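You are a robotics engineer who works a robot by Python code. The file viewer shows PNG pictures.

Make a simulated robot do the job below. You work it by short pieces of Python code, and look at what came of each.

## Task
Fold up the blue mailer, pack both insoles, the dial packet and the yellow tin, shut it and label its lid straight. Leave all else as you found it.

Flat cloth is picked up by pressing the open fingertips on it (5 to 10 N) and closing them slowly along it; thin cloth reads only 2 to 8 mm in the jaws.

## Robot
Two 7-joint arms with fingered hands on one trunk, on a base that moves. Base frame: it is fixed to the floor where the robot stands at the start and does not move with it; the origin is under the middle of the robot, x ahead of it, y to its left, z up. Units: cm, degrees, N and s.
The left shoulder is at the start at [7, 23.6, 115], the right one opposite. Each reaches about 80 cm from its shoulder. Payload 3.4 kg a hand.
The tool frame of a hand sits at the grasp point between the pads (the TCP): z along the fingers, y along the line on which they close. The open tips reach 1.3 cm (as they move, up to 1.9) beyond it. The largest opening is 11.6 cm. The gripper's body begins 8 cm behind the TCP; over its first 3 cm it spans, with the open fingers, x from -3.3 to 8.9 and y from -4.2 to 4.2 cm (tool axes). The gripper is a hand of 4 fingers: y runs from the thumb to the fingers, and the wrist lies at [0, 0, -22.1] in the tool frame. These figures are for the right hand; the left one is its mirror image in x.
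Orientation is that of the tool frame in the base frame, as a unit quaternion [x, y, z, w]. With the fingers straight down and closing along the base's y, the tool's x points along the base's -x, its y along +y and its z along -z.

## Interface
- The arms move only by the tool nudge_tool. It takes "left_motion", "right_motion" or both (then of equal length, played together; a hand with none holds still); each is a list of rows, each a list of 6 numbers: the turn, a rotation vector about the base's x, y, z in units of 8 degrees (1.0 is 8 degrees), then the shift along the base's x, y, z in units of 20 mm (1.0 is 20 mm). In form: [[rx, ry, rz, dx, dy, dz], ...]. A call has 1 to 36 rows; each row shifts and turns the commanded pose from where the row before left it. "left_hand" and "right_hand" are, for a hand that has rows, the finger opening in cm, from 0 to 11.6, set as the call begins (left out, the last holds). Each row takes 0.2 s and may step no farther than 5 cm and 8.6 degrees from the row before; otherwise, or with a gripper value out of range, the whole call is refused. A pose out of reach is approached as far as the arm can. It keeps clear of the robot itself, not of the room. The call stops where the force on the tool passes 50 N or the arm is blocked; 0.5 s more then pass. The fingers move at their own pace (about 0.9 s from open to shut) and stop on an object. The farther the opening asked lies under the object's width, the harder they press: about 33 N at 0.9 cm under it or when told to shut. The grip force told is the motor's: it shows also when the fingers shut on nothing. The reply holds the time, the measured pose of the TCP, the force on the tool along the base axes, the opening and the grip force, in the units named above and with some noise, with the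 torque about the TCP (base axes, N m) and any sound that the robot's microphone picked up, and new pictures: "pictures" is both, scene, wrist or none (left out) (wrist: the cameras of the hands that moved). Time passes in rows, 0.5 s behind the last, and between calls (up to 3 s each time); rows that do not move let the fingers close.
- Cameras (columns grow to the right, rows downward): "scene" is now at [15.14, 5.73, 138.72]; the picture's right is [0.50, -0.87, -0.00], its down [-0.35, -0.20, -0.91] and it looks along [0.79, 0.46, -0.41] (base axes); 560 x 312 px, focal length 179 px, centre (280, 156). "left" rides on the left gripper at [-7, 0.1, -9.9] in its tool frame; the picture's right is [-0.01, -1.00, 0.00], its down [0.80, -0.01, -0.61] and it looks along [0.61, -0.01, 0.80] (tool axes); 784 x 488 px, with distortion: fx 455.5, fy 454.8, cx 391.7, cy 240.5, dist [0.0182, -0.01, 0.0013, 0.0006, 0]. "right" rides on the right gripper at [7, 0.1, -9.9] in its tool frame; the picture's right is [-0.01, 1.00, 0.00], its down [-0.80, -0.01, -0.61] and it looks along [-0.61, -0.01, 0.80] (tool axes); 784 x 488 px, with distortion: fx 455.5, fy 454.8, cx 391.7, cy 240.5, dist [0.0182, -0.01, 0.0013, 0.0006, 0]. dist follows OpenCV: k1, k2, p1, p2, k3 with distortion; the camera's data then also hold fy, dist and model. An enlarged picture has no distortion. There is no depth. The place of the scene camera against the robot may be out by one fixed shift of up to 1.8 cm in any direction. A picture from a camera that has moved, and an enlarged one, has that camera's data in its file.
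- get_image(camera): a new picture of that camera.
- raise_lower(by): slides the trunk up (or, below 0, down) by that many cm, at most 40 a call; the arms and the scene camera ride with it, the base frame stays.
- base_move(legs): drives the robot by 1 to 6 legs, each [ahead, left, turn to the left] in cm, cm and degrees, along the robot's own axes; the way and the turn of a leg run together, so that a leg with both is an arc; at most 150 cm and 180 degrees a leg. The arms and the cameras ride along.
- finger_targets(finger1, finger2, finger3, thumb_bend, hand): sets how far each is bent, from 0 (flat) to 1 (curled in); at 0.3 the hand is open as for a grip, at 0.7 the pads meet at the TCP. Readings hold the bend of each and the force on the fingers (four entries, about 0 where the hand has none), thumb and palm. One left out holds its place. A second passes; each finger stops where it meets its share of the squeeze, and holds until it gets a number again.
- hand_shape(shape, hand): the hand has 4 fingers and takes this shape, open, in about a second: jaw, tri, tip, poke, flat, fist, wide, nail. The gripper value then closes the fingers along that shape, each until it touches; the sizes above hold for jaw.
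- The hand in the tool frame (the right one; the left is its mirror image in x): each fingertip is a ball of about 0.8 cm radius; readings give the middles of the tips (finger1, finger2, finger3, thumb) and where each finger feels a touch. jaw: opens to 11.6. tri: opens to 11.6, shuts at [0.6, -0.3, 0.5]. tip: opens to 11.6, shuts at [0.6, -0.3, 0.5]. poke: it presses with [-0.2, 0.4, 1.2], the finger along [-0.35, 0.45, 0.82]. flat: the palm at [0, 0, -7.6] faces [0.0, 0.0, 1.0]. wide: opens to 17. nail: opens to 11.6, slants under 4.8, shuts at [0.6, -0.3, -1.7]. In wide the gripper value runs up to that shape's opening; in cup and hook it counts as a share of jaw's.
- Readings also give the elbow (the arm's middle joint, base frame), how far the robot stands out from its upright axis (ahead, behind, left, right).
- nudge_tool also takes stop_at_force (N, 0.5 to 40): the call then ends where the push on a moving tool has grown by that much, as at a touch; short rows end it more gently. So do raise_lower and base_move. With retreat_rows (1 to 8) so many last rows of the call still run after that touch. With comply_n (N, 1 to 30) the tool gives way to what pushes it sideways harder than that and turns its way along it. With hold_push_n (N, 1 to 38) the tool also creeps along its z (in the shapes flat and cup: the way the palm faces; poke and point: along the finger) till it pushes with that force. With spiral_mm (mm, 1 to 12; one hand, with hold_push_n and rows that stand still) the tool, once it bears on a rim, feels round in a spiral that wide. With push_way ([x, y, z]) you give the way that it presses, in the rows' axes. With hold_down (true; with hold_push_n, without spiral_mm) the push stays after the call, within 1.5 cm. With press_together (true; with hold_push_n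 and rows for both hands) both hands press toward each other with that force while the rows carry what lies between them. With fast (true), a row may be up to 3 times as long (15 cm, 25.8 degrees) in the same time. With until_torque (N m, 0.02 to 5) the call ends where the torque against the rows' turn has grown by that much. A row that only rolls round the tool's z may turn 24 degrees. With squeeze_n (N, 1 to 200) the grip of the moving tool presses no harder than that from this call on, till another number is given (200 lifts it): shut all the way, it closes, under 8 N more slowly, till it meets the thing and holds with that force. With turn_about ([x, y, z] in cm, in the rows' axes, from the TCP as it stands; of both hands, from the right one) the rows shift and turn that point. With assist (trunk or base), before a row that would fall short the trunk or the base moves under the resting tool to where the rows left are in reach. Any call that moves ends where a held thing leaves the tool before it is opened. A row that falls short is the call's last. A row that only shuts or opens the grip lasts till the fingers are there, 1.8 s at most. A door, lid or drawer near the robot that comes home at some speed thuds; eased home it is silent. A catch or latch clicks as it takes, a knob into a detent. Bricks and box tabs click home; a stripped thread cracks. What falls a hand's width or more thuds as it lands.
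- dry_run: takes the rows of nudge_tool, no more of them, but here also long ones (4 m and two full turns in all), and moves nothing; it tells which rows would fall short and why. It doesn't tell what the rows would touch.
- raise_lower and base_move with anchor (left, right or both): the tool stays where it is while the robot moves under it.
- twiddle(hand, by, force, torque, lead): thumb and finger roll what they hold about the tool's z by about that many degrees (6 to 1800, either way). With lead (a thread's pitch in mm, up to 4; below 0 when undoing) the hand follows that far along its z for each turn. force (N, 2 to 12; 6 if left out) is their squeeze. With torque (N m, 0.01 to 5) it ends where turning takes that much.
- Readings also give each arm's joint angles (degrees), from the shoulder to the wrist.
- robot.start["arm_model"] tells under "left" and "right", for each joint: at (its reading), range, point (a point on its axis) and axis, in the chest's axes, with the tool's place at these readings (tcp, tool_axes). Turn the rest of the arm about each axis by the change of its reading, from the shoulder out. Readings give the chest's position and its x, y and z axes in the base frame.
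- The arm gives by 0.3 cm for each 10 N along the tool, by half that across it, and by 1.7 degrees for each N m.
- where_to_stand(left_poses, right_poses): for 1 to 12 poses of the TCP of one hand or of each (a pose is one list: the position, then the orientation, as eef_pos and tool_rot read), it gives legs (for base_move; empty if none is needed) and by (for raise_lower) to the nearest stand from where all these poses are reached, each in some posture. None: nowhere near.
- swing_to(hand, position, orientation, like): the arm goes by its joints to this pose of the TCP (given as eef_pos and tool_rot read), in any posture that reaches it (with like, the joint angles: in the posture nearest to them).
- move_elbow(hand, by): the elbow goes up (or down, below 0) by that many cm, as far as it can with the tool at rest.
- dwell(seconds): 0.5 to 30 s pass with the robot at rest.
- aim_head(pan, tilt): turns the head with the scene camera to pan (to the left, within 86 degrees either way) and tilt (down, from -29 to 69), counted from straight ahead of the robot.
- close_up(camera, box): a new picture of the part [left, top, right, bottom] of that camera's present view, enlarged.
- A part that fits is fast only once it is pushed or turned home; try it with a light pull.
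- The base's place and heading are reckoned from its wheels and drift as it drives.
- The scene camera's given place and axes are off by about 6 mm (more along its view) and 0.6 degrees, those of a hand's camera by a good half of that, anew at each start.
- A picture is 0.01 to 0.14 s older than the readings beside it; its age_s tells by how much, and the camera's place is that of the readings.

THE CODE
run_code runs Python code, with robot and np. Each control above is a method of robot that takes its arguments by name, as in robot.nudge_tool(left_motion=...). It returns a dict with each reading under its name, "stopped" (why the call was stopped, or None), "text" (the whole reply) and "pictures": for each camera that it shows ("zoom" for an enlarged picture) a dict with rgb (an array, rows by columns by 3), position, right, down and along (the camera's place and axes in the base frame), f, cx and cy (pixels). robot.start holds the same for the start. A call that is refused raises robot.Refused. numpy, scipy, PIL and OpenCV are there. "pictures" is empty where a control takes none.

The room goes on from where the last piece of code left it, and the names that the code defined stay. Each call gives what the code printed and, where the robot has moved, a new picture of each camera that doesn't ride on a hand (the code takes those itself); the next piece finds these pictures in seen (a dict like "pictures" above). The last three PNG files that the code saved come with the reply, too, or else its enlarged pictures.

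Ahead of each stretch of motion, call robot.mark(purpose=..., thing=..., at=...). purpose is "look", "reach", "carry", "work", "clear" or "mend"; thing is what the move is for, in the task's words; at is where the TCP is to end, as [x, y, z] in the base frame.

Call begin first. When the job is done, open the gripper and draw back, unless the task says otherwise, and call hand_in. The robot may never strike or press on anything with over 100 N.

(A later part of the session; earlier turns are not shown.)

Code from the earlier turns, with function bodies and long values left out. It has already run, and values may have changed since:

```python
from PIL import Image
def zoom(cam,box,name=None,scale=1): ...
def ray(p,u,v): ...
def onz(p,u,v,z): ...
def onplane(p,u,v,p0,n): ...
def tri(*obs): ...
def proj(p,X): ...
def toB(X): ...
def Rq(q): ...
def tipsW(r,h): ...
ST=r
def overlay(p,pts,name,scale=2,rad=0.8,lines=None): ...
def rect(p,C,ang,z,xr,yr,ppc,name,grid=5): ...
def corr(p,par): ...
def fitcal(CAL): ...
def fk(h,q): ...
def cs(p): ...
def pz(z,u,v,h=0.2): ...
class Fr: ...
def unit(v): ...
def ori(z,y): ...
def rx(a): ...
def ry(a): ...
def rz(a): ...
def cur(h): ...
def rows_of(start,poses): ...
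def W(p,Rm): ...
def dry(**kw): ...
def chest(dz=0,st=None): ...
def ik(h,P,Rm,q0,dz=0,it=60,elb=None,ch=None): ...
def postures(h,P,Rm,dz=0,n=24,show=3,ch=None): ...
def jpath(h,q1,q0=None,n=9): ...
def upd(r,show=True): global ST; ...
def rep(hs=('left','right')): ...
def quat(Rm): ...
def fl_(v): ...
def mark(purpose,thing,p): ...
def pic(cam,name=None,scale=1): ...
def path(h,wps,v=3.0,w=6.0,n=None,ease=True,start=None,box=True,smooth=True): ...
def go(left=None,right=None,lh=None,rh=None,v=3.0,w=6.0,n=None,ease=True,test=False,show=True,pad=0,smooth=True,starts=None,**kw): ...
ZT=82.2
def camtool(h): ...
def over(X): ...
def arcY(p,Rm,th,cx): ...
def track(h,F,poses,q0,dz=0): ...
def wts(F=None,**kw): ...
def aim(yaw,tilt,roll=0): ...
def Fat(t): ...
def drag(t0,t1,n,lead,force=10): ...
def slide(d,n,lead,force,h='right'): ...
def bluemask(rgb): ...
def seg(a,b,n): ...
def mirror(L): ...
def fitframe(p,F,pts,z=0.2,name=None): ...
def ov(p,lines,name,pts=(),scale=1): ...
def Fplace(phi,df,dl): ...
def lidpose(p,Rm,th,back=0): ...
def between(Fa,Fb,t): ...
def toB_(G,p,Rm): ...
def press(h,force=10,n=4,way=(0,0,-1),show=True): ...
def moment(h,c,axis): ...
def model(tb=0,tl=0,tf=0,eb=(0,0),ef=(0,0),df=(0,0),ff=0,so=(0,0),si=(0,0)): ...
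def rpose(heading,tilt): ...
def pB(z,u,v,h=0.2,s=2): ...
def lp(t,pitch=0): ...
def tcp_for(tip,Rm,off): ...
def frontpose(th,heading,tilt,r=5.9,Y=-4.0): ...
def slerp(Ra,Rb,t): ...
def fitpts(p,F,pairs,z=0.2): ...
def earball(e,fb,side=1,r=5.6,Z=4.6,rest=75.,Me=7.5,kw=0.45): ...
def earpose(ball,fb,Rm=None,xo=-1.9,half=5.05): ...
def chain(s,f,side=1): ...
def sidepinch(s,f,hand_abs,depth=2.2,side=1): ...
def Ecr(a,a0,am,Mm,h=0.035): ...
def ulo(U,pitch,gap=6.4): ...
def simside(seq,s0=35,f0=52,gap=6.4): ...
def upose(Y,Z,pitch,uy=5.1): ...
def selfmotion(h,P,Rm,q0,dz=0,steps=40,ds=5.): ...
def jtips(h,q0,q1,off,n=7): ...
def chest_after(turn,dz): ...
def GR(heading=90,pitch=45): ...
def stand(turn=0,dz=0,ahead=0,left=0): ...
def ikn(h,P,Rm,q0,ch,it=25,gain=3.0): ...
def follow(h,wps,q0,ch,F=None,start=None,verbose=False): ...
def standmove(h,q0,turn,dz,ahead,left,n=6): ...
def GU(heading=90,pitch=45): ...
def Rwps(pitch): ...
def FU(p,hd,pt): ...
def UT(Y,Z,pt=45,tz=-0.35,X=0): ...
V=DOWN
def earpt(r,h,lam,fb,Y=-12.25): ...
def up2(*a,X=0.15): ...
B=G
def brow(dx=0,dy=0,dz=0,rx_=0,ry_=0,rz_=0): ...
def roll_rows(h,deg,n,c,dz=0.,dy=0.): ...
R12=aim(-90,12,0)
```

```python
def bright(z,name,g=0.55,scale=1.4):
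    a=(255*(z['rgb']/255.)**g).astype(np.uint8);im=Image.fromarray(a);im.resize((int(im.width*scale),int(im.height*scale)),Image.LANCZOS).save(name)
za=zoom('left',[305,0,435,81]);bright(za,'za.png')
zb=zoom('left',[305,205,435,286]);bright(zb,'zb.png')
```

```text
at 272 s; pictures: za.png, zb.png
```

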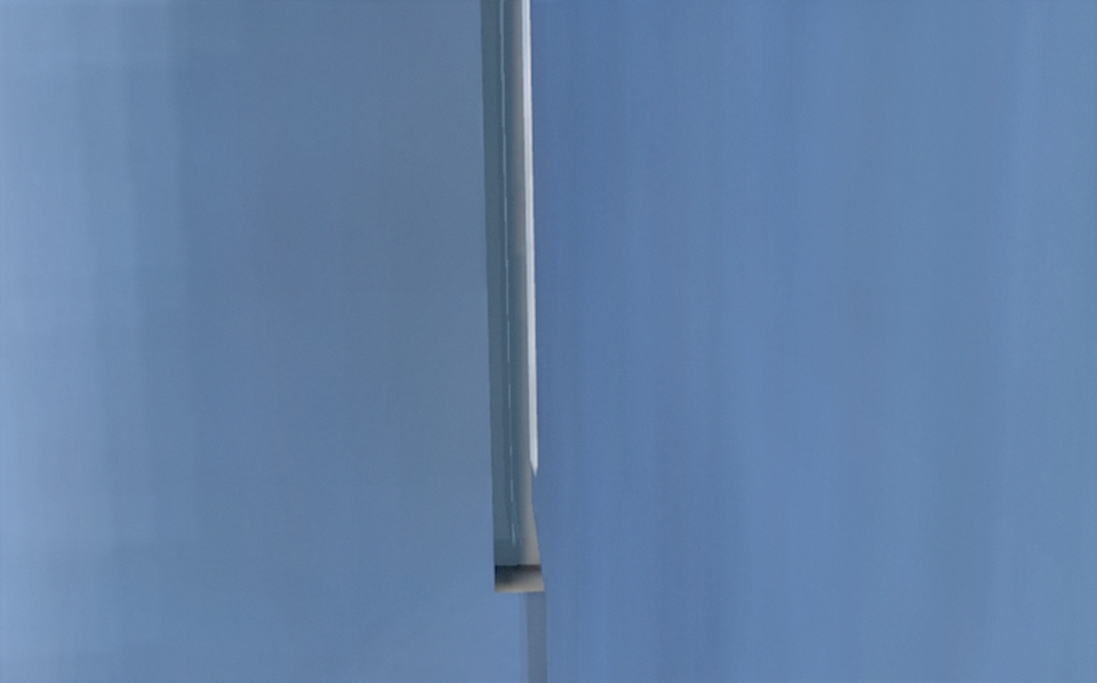

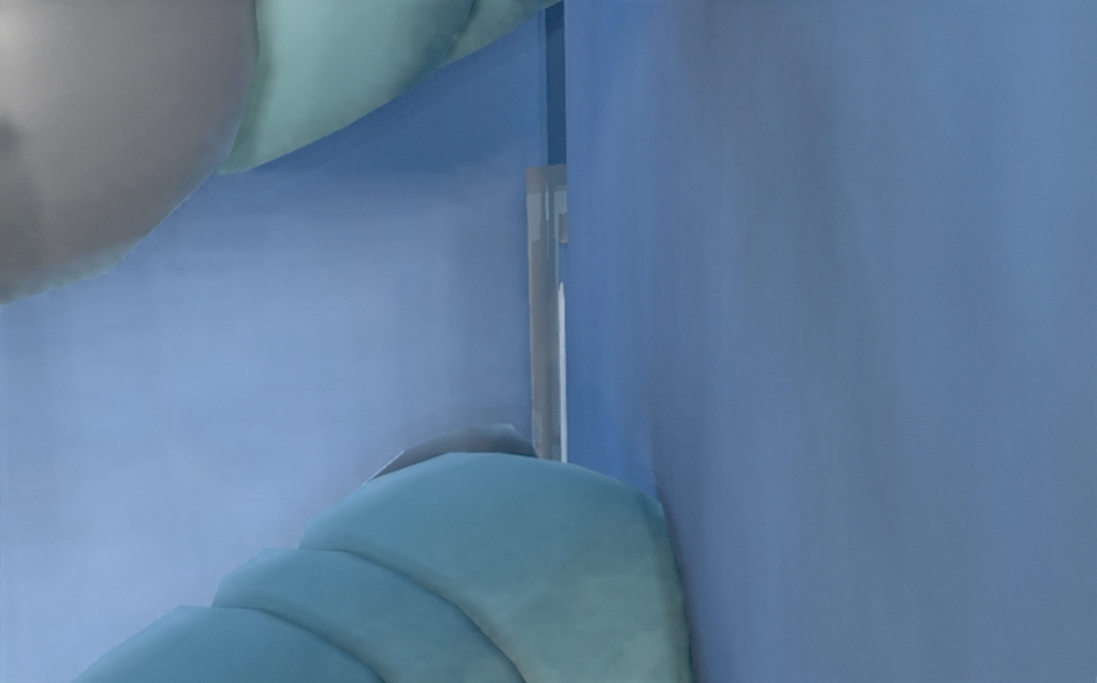

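```python
upd(robot.nudge_tool(left_motion=[brow(0,0,-0.15)]*5+[brow()]*3,stop_at_force=26))
print(B.b(tipsW(ST,'left')))
za=zoom('left',[305,0,435,81]);bright(za,'za.png')
z2=zoom('scene',[258,203,282,227],'z2.png',2);l=pic('left','l.png')
```

```text
t 273.4 stopped: None | chest z 128.92
left tcp [ 0.29 11.93  3.09] z [ 0.    0.17 -0.99] y [ 0.   -0.99 -0.17] F [ 1.54  1.15 29.4 ] gap 1.97 grip 15.9 ff [13.5, 13.3, 14.4, 0.0, 13.2, 0.0] q [ 40.  23. -73.  97.  44. -99.  -1.]
right tcp [-0.3  -8.56  1.1 ] z [ 0.01 -0.   -1.  ] y [ 0.01  1.   -0.  ] F [ 0.57 -0.56 21.9 ] gap 11.57 grip 0.1 ff [5.6, 5.2, 4.4, 0.0, 6.9, 0.1] q [  76.   27. -115.   88.   76.  -59.  -43.]
   > left_touch: [[-1.92, 0.17, -0.01], [1.91, 0.09, -0.08], [1.93, -0.83, 0.11], [-1.87, -0.81, 0.07]]
   > right_touch: [[1.86, 6.61, 0.96], [-1.86, 6.57, 0.97], [-1.9, -6.63, 1.12], [1.86, -6.67, 0.97]]
   > left joints allow a turn about the tool's z of: [180.0, -210.0]
[[-1.62 11.35  3.11]
 [ 2.16 11.41  3.14]
 [ 2.15 13.23  3.16]
 [-1.59 13.25  3.12]]
at 273 s; pictures: scene, za.png, z2.png, l.png
```

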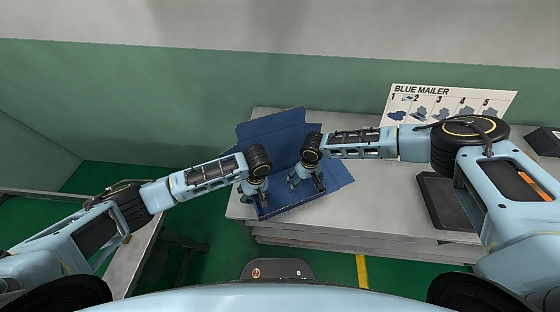

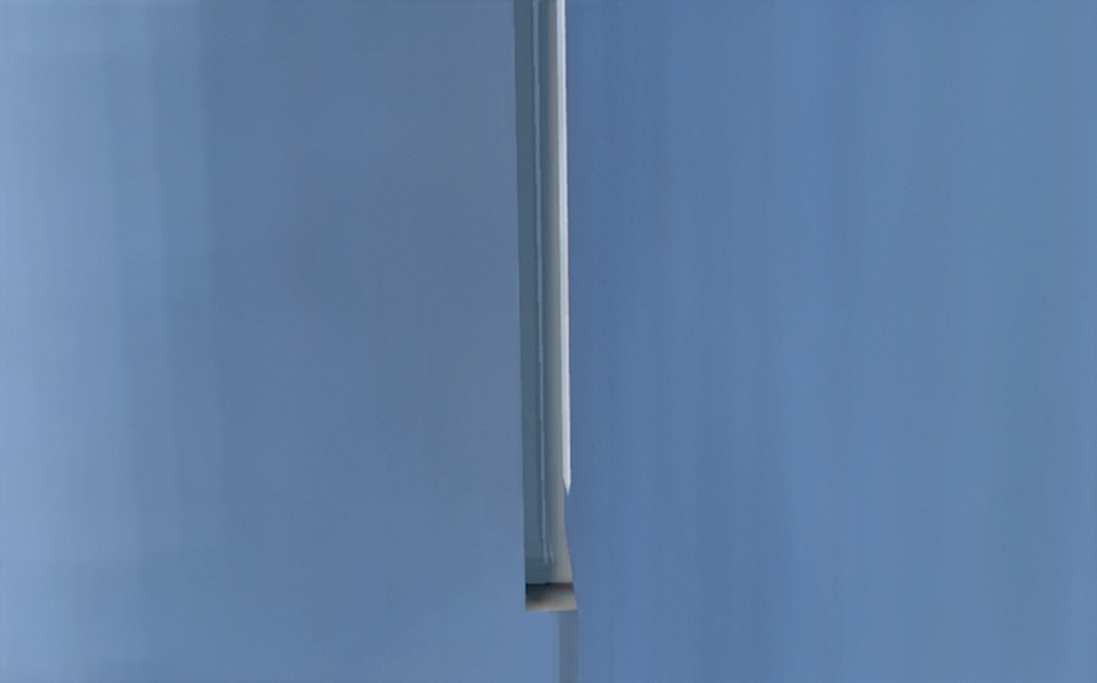

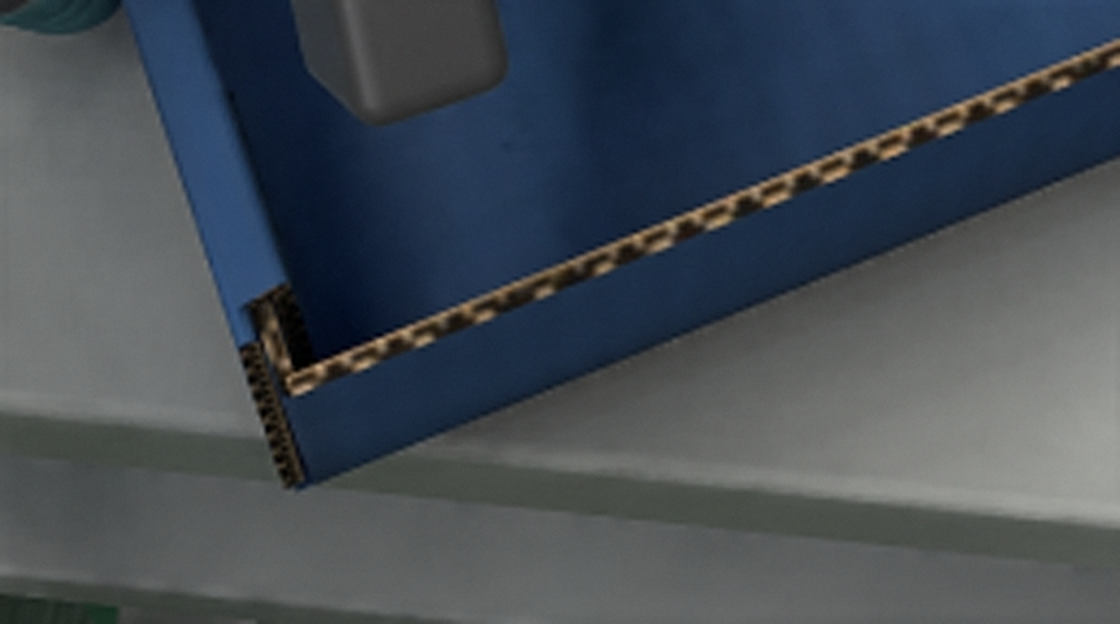

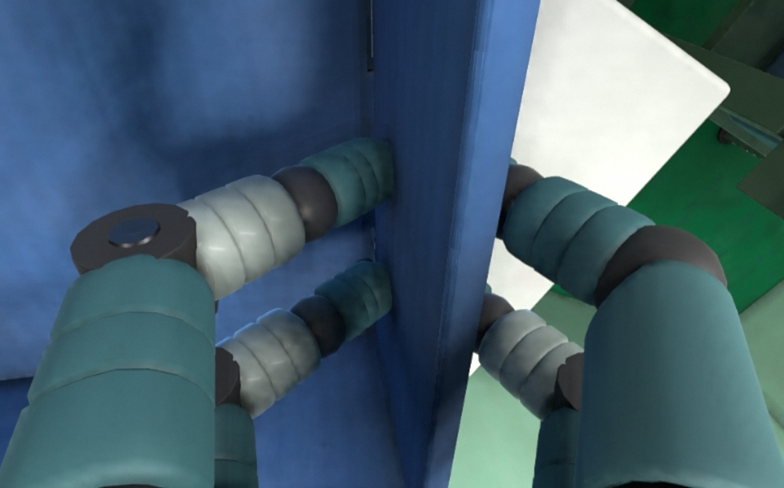

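```python
za=zoom('left',[308,0,438,81]);bright(za,'za.png',scale=1)
zb=zoom('left',[308,205,438,286]);bright(zb,'zb.png',scale=1)
for nm,z_,box in (('ca',za,(350,300,450,460)),('cb',zb,(350,100,450,260))):
    a=(255*(z_['rgb']/255.)**0.5).astype(np.uint8);Image.fromarray(a).crop(box).resize((500,800),Image.BICUBIC).save(nm+'.png')
im=Image.new('RGB',(1000,800));im.paste(Image.open('ca.png'),(0,0));im.paste(Image.open('cb.png'),(500,0));im.save('cc.png')
print(B.b(za['position']))
```

```text
[-6.9  10.12 12.73]
at 273 s; pictures: ca.png, cb.png, cc.png
```

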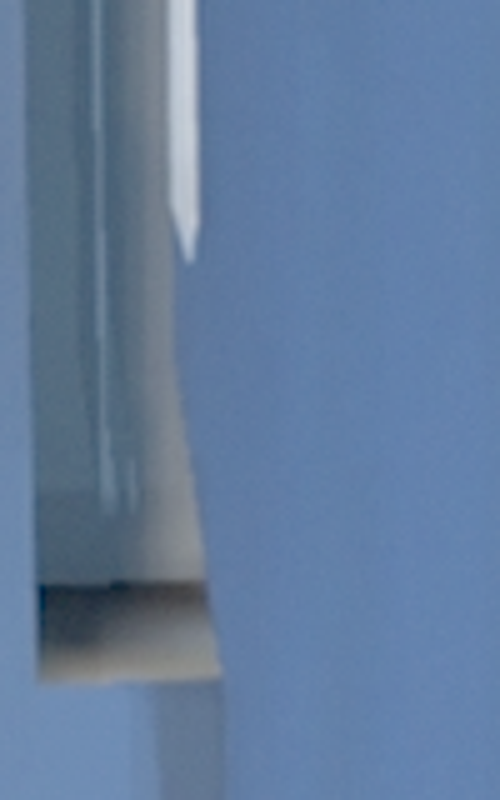

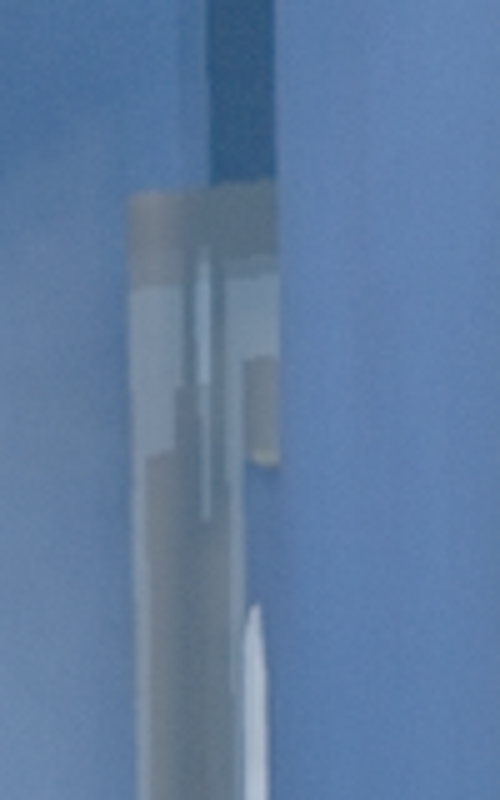

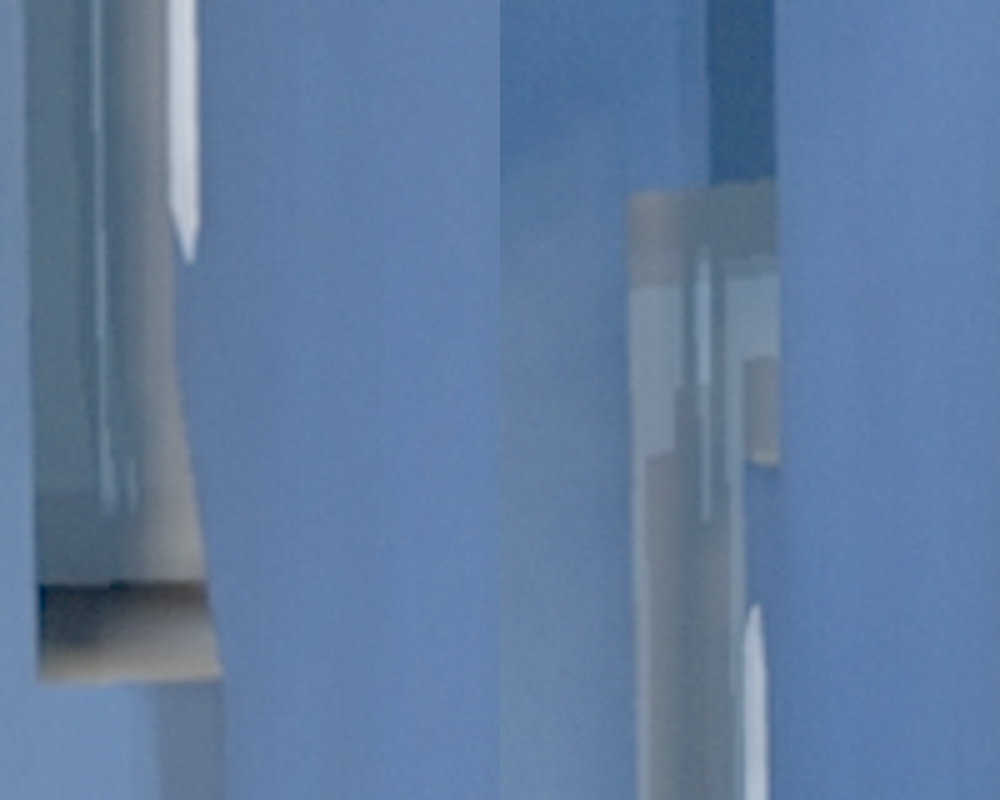

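```python
f=lambda z_,u,v,zz: B.b(onz(z_,u,v,ZT+zz))
sa,sb=f(za,357.4,436.4,0.3),f(zb,375.6,138.4,0.3);print('slot ends',sa,sb,'mid',(sa[0]+sb[0])/2)
for zz in (0.0,0.05,0.1,0.15): print(' slot bottom',zz,f(za,357.4,417,zz))
mid=(sa[0]+sb[0])/2
for nm,pa,pb in (('tab corner',(385,370),(399.4,193.4)),('root',(394,434),(405.6,193)),('white',(388,353),(401,221))):
    for zz in (0.0,0.15,0.3,0.45,0.6,0.75):
        a,b=f(za,*pa,zz),f(zb,*pb,zz);print(nm,zz,a.round(2),b.round(2),'asym %.2f'%((a[0]+b[0])/2-mid))
```

```text
slot ends [-3.03 11.69  0.3 ] [ 2.14 11.69  0.3 ] mid -0.4481275577753052
 slot bottom 0.0 [-3.03 11.73  0.  ]
 slot bottom 0.05 [-3.04 11.72  0.05]
 slot bottom 0.1 [-3.06 11.72  0.1 ]
 slot bottom 0.15 [-3.07 11.71  0.15]
tab corner 0.0 [-3.23 11.86  0.  ] [ 2.77 11.86  0.  ] asym 0.22
tab corner 0.15 [-3.27 11.84  0.15] [ 2.65 11.84  0.15] asym 0.14
tab corner 0.3 [-3.32 11.82  0.3 ] [ 2.54 11.82  0.3 ] asym 0.06
tab corner 0.45 [-3.36 11.8   0.45] [ 2.43 11.8   0.45] asym -0.02
tab corner 0.6 [-3.4  11.78  0.6 ] [ 2.31 11.78  0.6 ] asym -0.10
tab corner 0.75 [-3.45 11.76  0.75] [ 2.2  11.76  0.75] asym -0.18
root 0.0 [-2.94 11.9   0.  ] [ 2.77 11.9   0.  ] asym 0.36
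root 0.15 [-2.99 11.88  0.15] [ 2.66 11.88  0.15] asym 0.28
root 0.3 [-3.04 11.85  0.3 ] [ 2.54 11.86  0.3 ] asym 0.20
root 0.45 [-3.08 11.83  0.45] [ 2.43 11.84  0.45] asym 0.12
root 0.6 [-3.13 11.81  0.6 ] [ 2.31 11.82  0.6 ] asym 0.04
root 0.75 [-3.18 11.79  0.75] [ 2.2  11.8   0.75] asym -0.04
white 0.0 [-3.3  11.87  0.  ] [ 2.97 11.87  0.  ] asym 0.28
white 0.15 [-3.35 11.85  0.15] [ 2.86 11.85  0.15] asym 0.20
white 0.3 [-3.39 11.83  0.3 ] [ 2.74 11.83  0.3 ] asym 0.12
white 0.45 [-3.43 11.81  0.45] [ 2.62 11.81  0.45] asym 0.05
white 0.6 [-3.47 11.79  0.6 ] [ 2.51 11.79  0.6 ] asym -0.03
white 0.75 [-3.52 11.77  0.75] [ 2.39 11.77  0.75] asym -0.11
at 273 s; pictures: none, as the robot has not moved
```

```python
mark('work','blue mailer',[0.3,12.35,3.6])
upd(robot.nudge_tool(left_motion=roll_rows('left',-28,6,[0.28,12.27,3.14],dz=0.85,dy=0.05)+[brow()],left_hand=0,squeeze_n=6))
print(B.b(tipsW(ST,'left')))
RT=aim(90,25,0)
def toppose(X,Y,Z,Rm=RT): return tcp_for([X,Y,Z],Rm,[0,6.6,0.45]),Rm
wp=[([-0.6,-7.3,5.0],aim(90,3,0)),([-2.2,-3.5,9.0],aim(90,12,0)),toppose(-5.6,8.5,11.0),toppose(-5.85,12.1,9.9)]
print([p.round(1) for p,_ in wp]);print(dry(right=path('right',wp))['text'])
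l=pic('left','l.png')
```

```text
t 275.3 stopped: None | chest z 128.99
left tcp [ 0.21 12.23  2.93] z [ 0.   -0.31 -0.95] y [-0.   -0.95  0.31] F [-1.12 -0.86  0.2 ] gap 1.74 grip 6.3 ff [2.3, 1.8, 2.0, 0.1, 1.2, 0.1] q [ 28.  44. -65. 114.  45. -68.  -6.]
right tcp [-0.27 -8.57  1.1 ] z [ 0. -0. -1.] y [ 0.01  1.   -0.  ] F [-2.62  0.04 23.6 ] gap 11.59 grip 0.1 ff [6.5, 5.1, 5.4, 0.1, 6.4, 0.0] q [  76.   27. -115.   88.   77.  -59.  -43.]
   > left_touch: [[-1.93, 0.46, 0.01], [1.89, 0.49, 0.0], [1.91, -0.7, 0.45], [-1.86, -0.77, 0.68]]
   > right_touch: [[1.95, 6.58, 1.03], [-1.95, 6.6, 1.03], [-1.94, -6.59, 0.98], [1.94, -6.61, 1.0]]
   > left joints allow a turn about the tool's z of: [210.0, -230.0]
[[-1.68 11.18  2.98]
 [ 2.12 11.16  3.07]
 [ 2.1  13.43  2.25]
 [-1.69 13.5   2.19]]
Traceback (most recent call last):
  File "code129", line 7, in <module>
    print([p.round(1) for p,_ in wp]);print(dry(right=path('right',wp))['text'])
           ^^^^^^^
AttributeError: 'list' object has no attribute 'round'. Did you mean: 'count'?
at 275 s; pictures: scene
```

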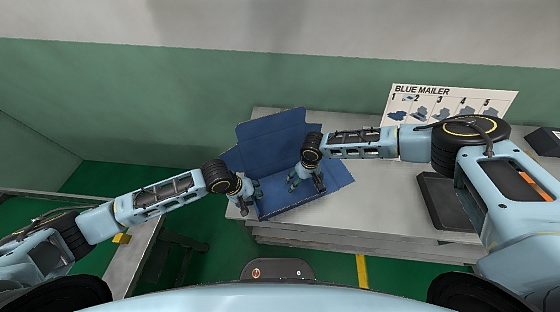

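```python
wp=[([-0.3,-8.0,6.0],V),([-0.9,-6.3,9.8],aim(90,2,0)),([-3.2,-0.5,10.2],aim(90,13,0)),toppose(-5.7,9.8,11.2),toppose(-5.85,12.1,9.9)]
print([np.round(p,1) for p,_ in wp]);print(dry(right=path('right',wp))['text'])
mark('reach','blue mailer',wp[-1][0])
go(right=wp,v=2.4,w=5)
print(B.b(tipsW(ST,'right')))
z=zoom('scene',[240,150,350,235],'z1.png',2);r_=pic('right','r.png');l=pic('left','l.png')
```

```text
[array([-0.3, -8. ,  6. ]), array([-0.9, -6.3,  9.8]), array([-3.2, -0.5, 10.2]), array([-5.7,  3.6,  8.8]), array([-5.9,  5.9,  7.5])]
every row is in reach
right fingertips at the last pose, as now bent (base frame): [[24.0, 95.0, 91.1], [26.7, 97.7, 91.1], [35.0, 89.1, 85.6], [32.3, 86.5, 85.6]]
t 278.7 stopped: None | chest z 128.82
left tcp [ 0.3  12.16  2.91] z [ 0.   -0.31 -0.95] y [ 0.   -0.95  0.31] F [-0.43  0.14  1.2 ] gap 1.74 grip 5.7 ff [2.2, 2.1, 2.2, 0.1, 1.9, 0.1] q [ 28.  44. -65. 115.  44. -69.  -6.]
right tcp [-5.83  5.79  6.63] z [-0.    0.42 -0.91] y [0.   0.91 0.42] F [ 0.64 -0.2   0.2 ] gap 11.59 grip 0.0 ff [0.0, 0.0, 0.0, 0.1, 0.1, 0.1] q [  73.   32. -108.  108.   82.  -49.  -37.]
   > left_touch: [[-1.93, 0.37, -0.14], [1.9, 0.42, -0.07], [1.84, -0.8, 0.48], [-1.81, -0.85, 0.63]]
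   > right joints allow a turn about the tool's z of: [210.0, -130.0]
[[-7.71 12.03  8.98]
 [-3.87 11.9   8.95]
 [-3.97  0.03  3.39]
 [-7.79  0.06  3.38]]
at 279 s; pictures: scene, z1.png, r.png, l.png
```

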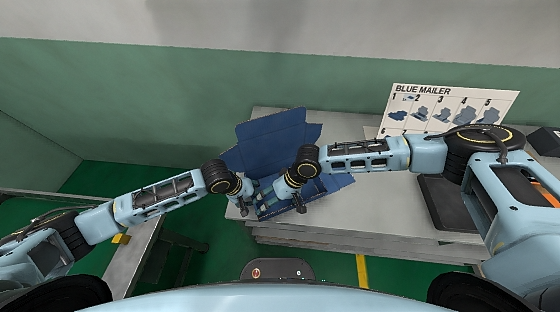

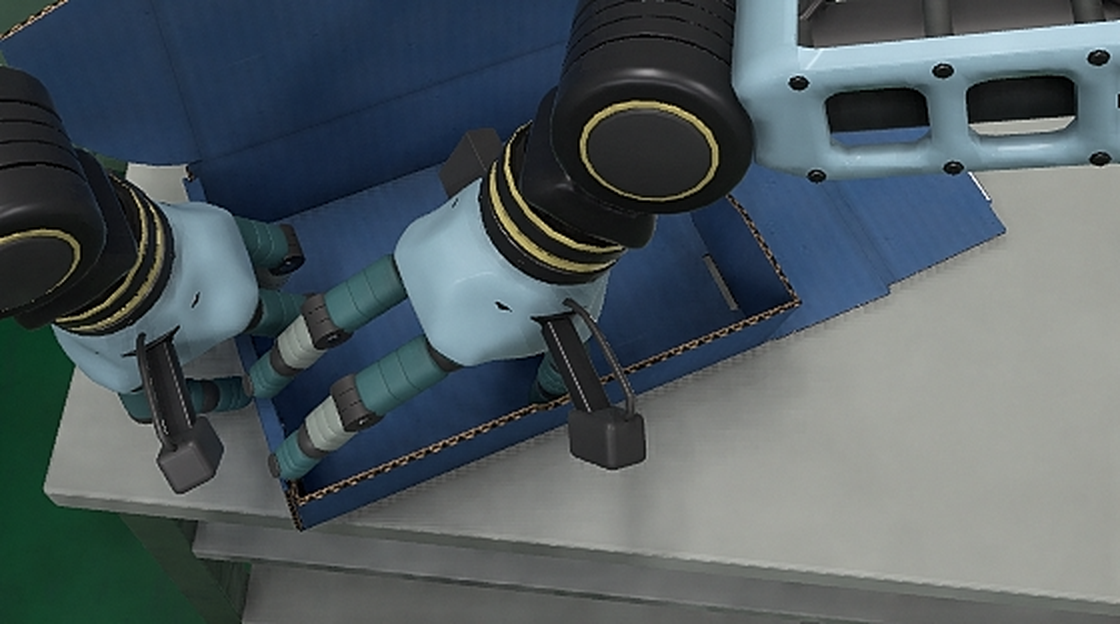

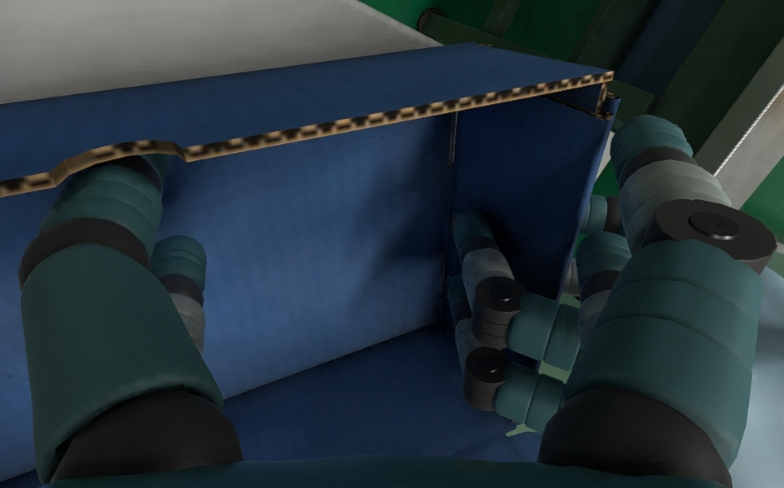

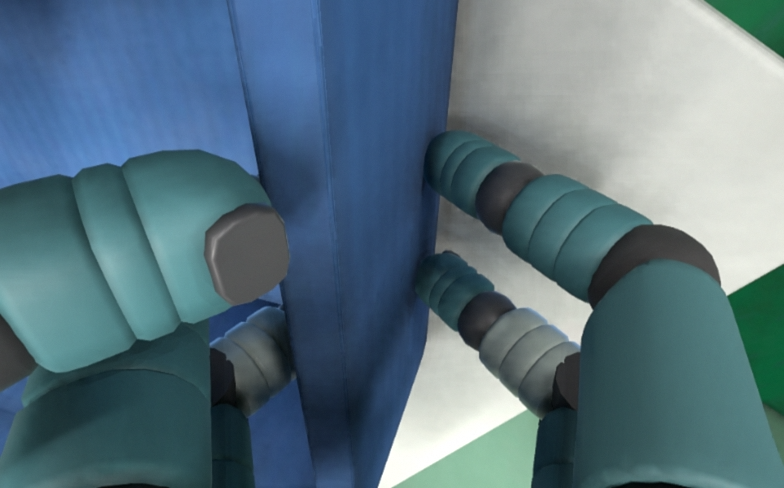

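```python
za=zoom('right',[390,95,520,176]);bright(za,'za.png',scale=1)
mark('work','blue mailer',[-5.8,5.8,5.2])
upd(robot.nudge_tool(right_motion=[brow(0,0,-0.2)]*9+[brow()]*2,stop_at_force=26))
print(B.b(tipsW(ST,'right')))
zb=zoom('right',[390,95,520,176]);bright(zb,'zb.png',scale=1)
r_=pic('right','r.png')
```

```text
t 281.6 stopped: None | chest z 128.94
left tcp [ 0.27 12.14  2.91] z [ 0.   -0.31 -0.95] y [ 0.   -0.95  0.31] F [1.41 0.3  0.1 ] gap 1.74 grip 6.0 ff [1.9, 2.2, 1.9, 0.0, 2.4, 0.0] q [ 28.  44. -65. 114.  45. -68.  -6.]
right tcp [-5.83  5.9   5.43] z [-0.    0.45 -0.89] y [-0.    0.89  0.45] F [-0.9 -1.5 16.9] gap 11.74 grip 0.1 ff [8.2, 8.5, 0.0, 0.0, 0.2, 0.0] q [  70.   32. -108.  106.   83.  -46.  -41.]
   > left_touch: [[-1.82, 0.27, -0.09], [1.89, 0.4, -0.13], [1.84, -0.8, 0.48], [-1.96, -0.9, 0.58]]
   > right_touch: [[1.86, 6.71, 0.85], [-1.91, 6.58, 0.87], -, -]
   > right joints allow a turn about the tool's z of: [220.0, -130.0]
[[-7.7  12.24  8.27]
 [-4.01 12.26  8.27]
 [-3.93  0.28  1.98]
 [-7.75  0.29  1.96]]
at 282 s; pictures: scene, za.png, zb.png, r.png
```

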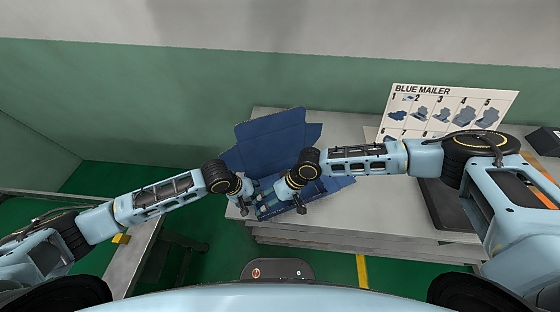

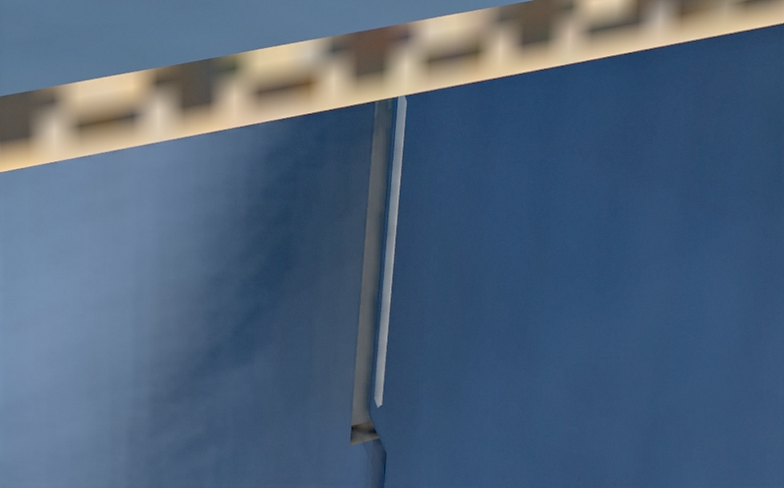

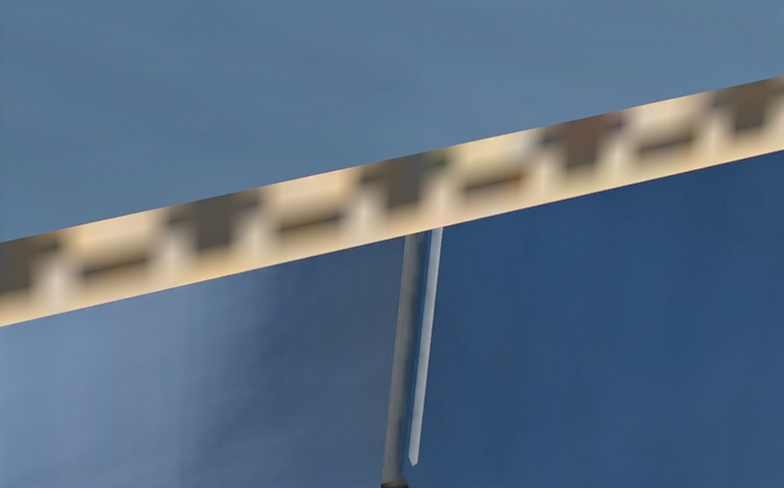

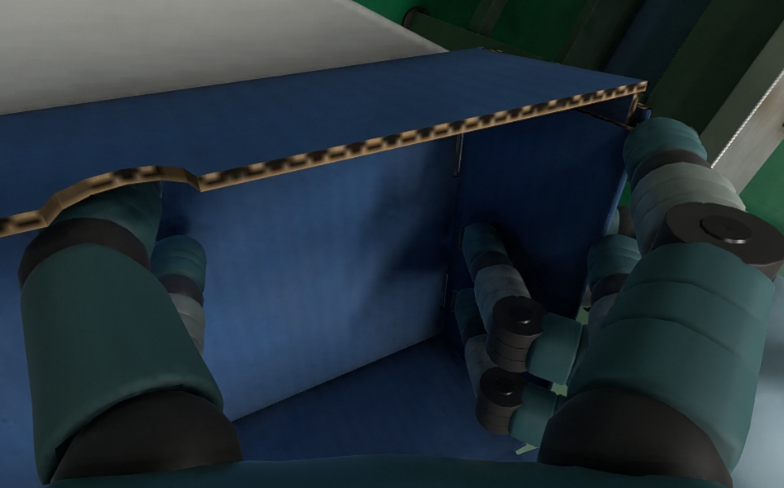

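```python
zc_=zoom('right',[560,70,690,151]);bright(zc_,'za.png',scale=1.4)
zb=zoom('right',[395,120,525,201]);bright(zb,'zb.png',scale=1.4)
l=pic('left','l.png')
print(ST['right_fingertips'],ST['right_touch'])
```

```text
[[1.85, 6.94, 0.35], [-1.84, 6.95, 0.35], [-1.89, -6.58, 0.52], [1.93, -6.57, 0.55]] [[1.86, 6.71, 0.85], [-1.91, 6.58, 0.87], None, None]
at 282 s; pictures: za.png, zb.png, l.png
```

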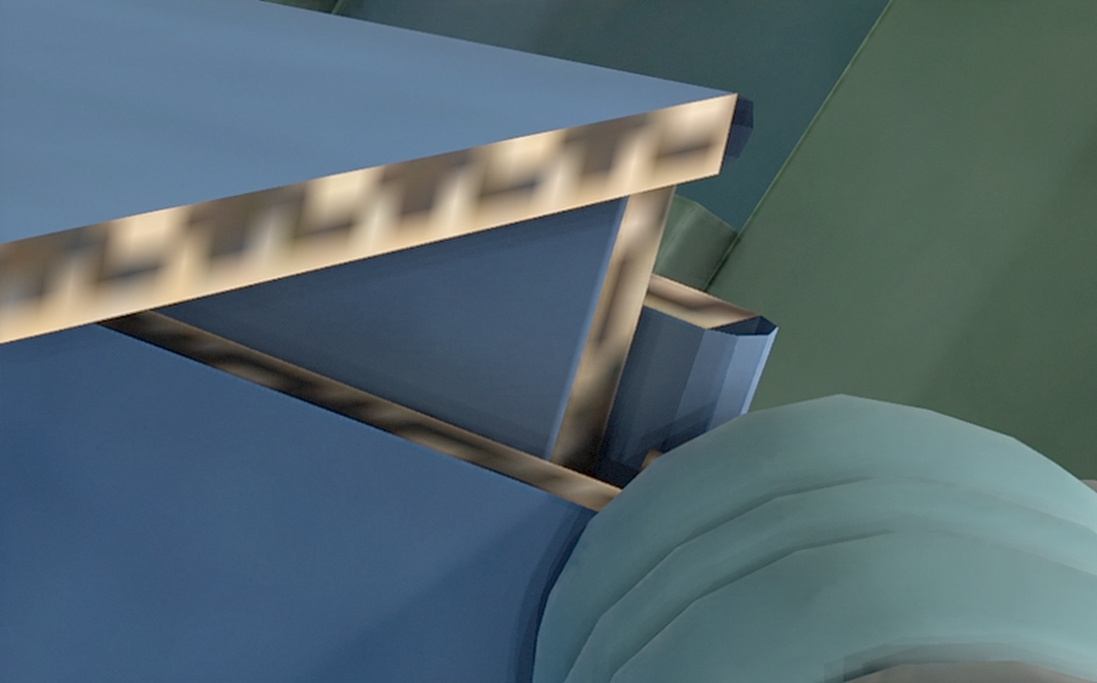

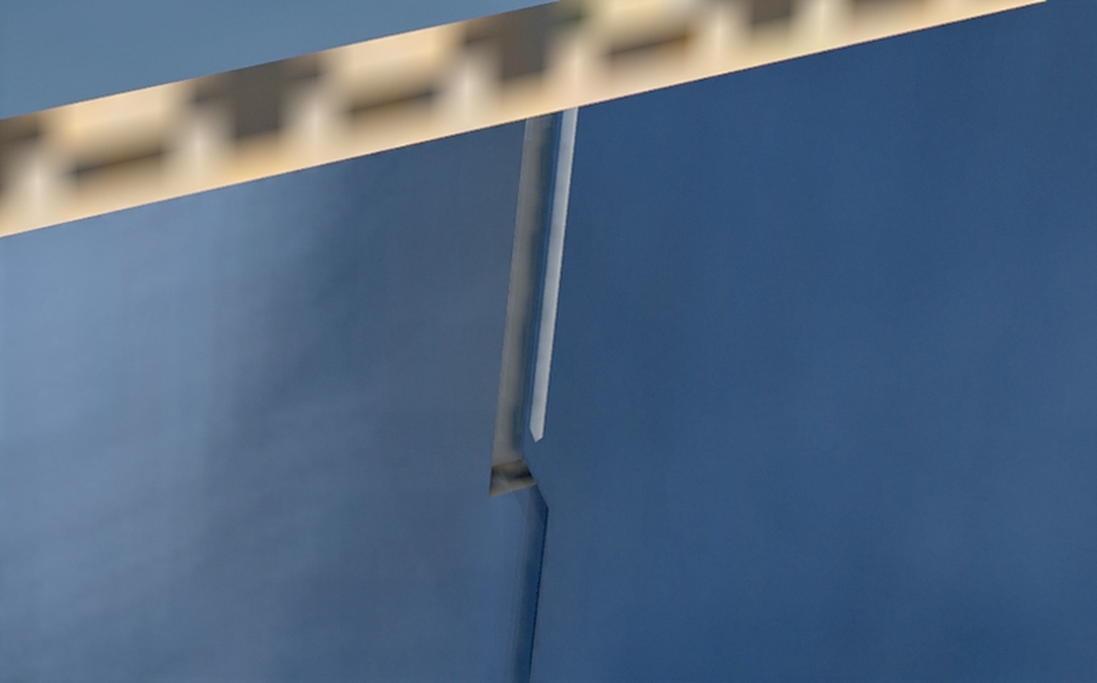

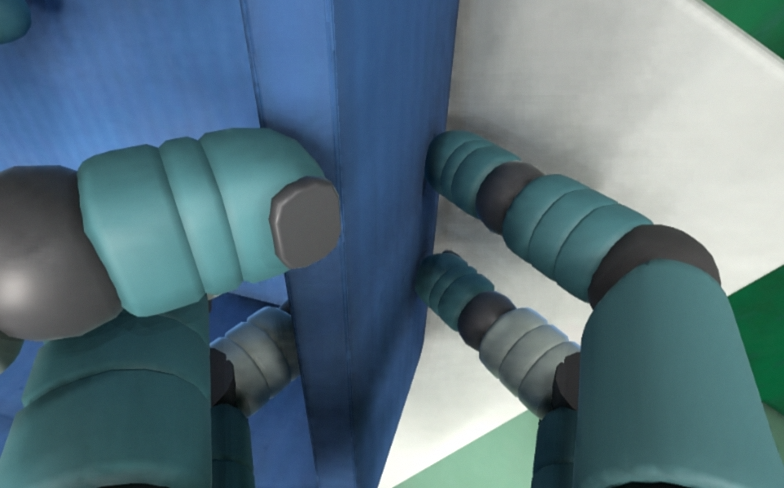

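```python
rows=[brow(0,0,0.55),brow(0,-0.1,0.55),brow(0,-0.3,0.1)]+[brow(0,-0.075,-0.25)]*9+[brow()]*2
upd(robot.nudge_tool(right_motion=rows,right_hand=11.6))
print(B.b(tipsW(ST,'right')));print(ST['right_fingertips'])
zb=zoom('right',[410,130,540,211]);bright(zb,'zb.png',scale=1.4)
l=pic('left','l.png');r_=pic('right','r.png')
```

```text
t 285.1 stopped: None | chest z 128.94
left tcp [ 0.24 12.18  2.97] z [ 0.   -0.31 -0.95] y [ 0.   -0.95  0.31] F [ 1.01 -1.26 -0.2 ] gap 1.7 grip 6.2 ff [2.3, 2.7, 1.5, 0.0, 1.8, 0.1] q [ 28.  44. -65. 114.  45. -68.  -6.]
right tcp [-5.94  5.    4.54] z [ 0.    0.47 -0.88] y [-0.01  0.88  0.47] F [ 0.72 -0.98 23.1 ] gap 11.76 grip 0.1 ff [12.5, 13.8, 0.0, 0.1, 0.8, 0.0] q [  69.   34. -108.  104.   85.  -45.  -45.]
   > left_touch: [[-1.81, 0.35, 0.0], [1.79, 0.43, -0.15], [1.74, -0.75, 0.49], [-1.89, -0.75, 0.58]]
   > right_touch: [[1.87, 7.87, 0.69], [-1.69, 7.71, 0.69], -, [2.62, -6.67, 0.42]]
   > right joints allow a turn about the tool's z of: [220.0, -130.0]
[[-7.88 11.41  7.71]
 [-4.12 11.45  7.71]
 [-4.01 -0.56  1.01]
 [-7.81 -0.7   1.01]]
[[1.9, 7.16, 0.19], [-1.86, 7.17, 0.22], [-1.89, -6.58, 0.52], [1.91, -6.68, 0.45]]
at 285 s; pictures: scene, zb.png, l.png, r.png
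```

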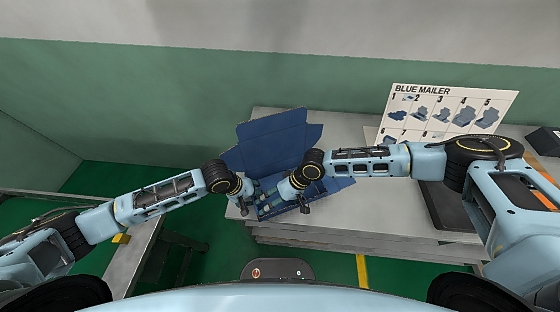

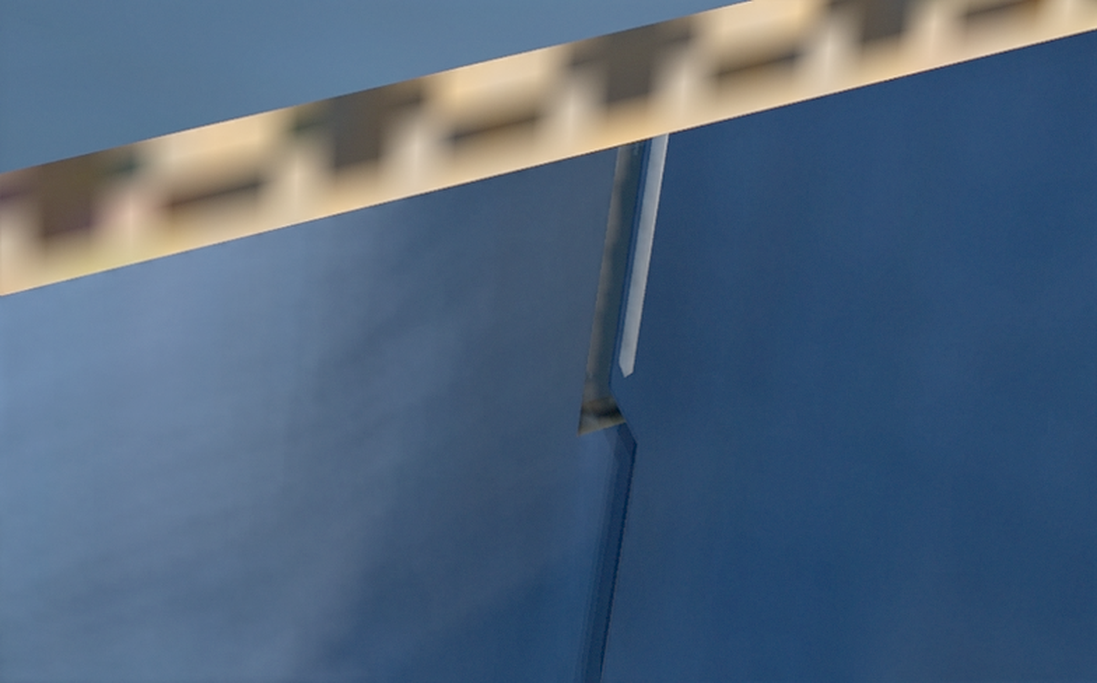

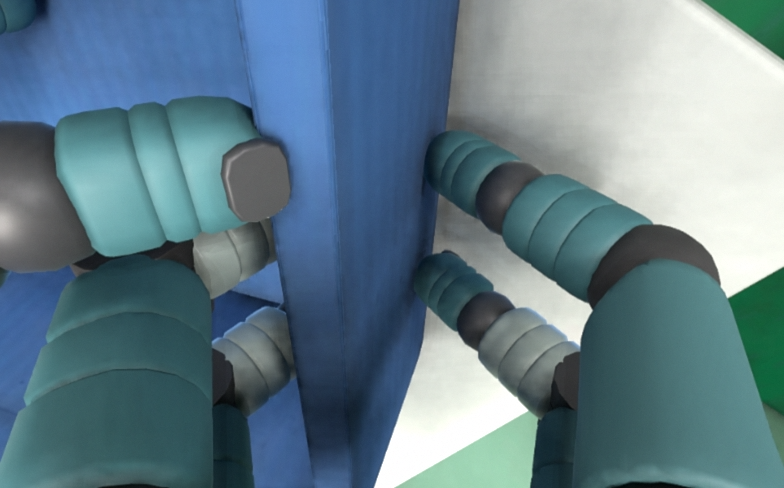

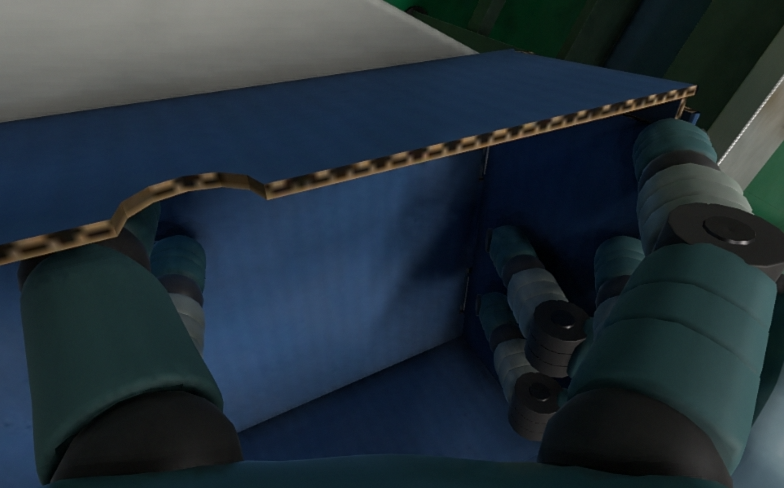

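```python
def ptY(p,u,v,Y): return B.b(onplane(p,u,v,B.w([0,Y,0]),B.R[:,1]))
zc_=zoom('right',[610,60,740,141]);bright(zc_,'za.png',scale=1)
for uv in ((695,86),(694,97),(515,50)): print(uv,ptY(r_,*uv,12.2))
z=zoom('scene',[240,120,360,235]);zc=cs(z)
ov(zc,model(tb=82,tf=82,eb=(90,90),ef=(90,90),so=(90,0),si=(180,0)),'o.png',pts=list(tipsW(ST,'left'))+list(tipsW(ST,'right')),scale=2)
```

```text
(695, 86) [-8.94 12.2   6.86]
(694, 97) [-8.69 12.2   6.94]
(515, 50) [-8.3  12.2   0.31]
at 285 s; pictures: za.png, o.png
```

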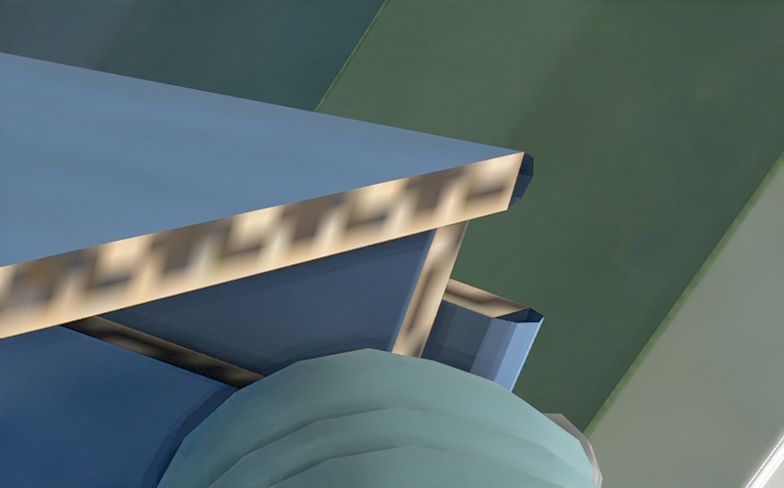

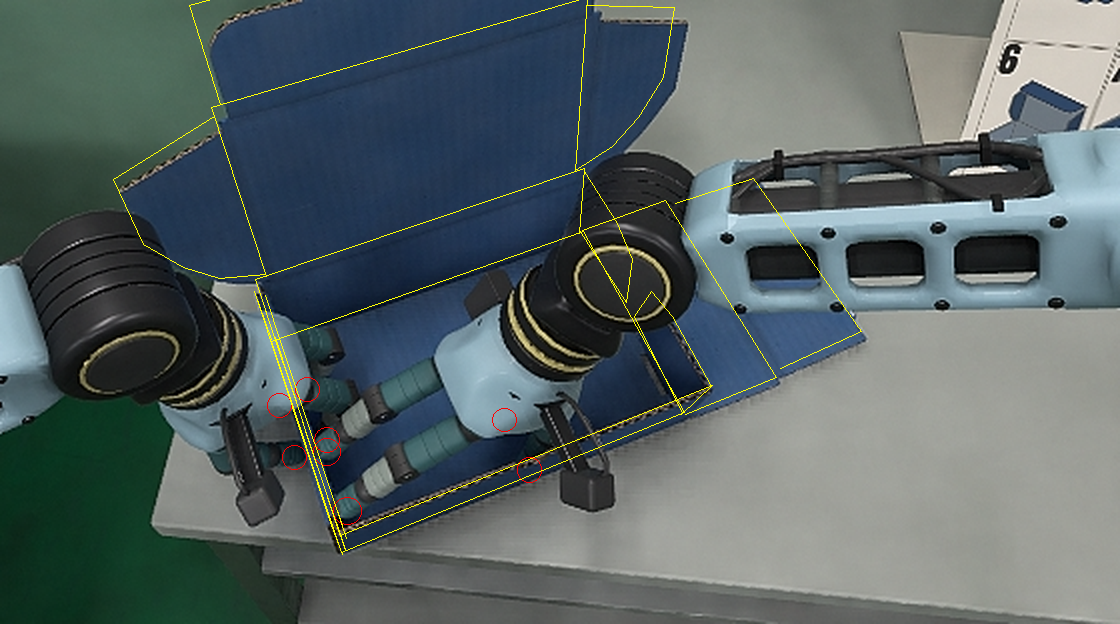

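```python
mark('mend','blue mailer',[-5.9,5.6,6.2])
rr=[brow(0,0.1,0.8),brow(0,0.15,0.8),brow(0,0.3,0.7),brow(0,0.4,0.2),brow()]
upd(robot.nudge_tool(right_motion=rr,left_motion=[brow()]*5,left_hand=1.2))
print(B.b(tipsW(ST,'right')),B.b(tipsW(ST,'left')))
zb=zoom('right',[385,105,515,186]);bright(zb,'zb.png',scale=1.4)
l=pic('left','l.png')
```

```text
t 287.5 stopped: None | chest z 129.06
left tcp [ 0.23 12.24  3.01] z [ 0.   -0.31 -0.95] y [-0.   -0.95  0.31] F [ 0.08 -0.64  1.  ] gap 1.55 grip 6.3 ff [2.2, 3.2, 1.9, 0.1, 3.1, 0.0] q [ 27.  44. -65. 115.  44. -68.  -6.]
right tcp [-5.84  5.83  6.1 ] z [-0.01  0.42 -0.91] y [0.   0.91 0.42] F [ 0.36 -0.91  0.4 ] gap 11.49 grip 0.0 ff [0.0, 0.0, 0.0, 0.0, 0.0, 0.0] q [  72.   32. -109.  107.   82.  -48.  -38.]
   > left_touch: [[-1.76, 0.38, 0.12], [1.89, 0.47, 0.17], [1.77, -0.63, 0.52], [-1.9, -0.67, 0.47]]
   > left joints allow a turn about the tool's z of: [210.0, -230.0]
   > right joints allow a turn about the tool's z of: [210.0, -130.0]
[[-7.7  11.94  8.47]
 [-3.95 12.05  8.4 ]
 [-3.97  0.09  2.84]
 [-7.8   0.05  2.96]] [[-1.71 11.18  3.  ]
 [ 2.12 11.1   3.07]
 [ 2.16 13.22  2.41]
 [-1.63 13.46  2.28]]
at 287 s; pictures: scene, zb.png, l.png
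```

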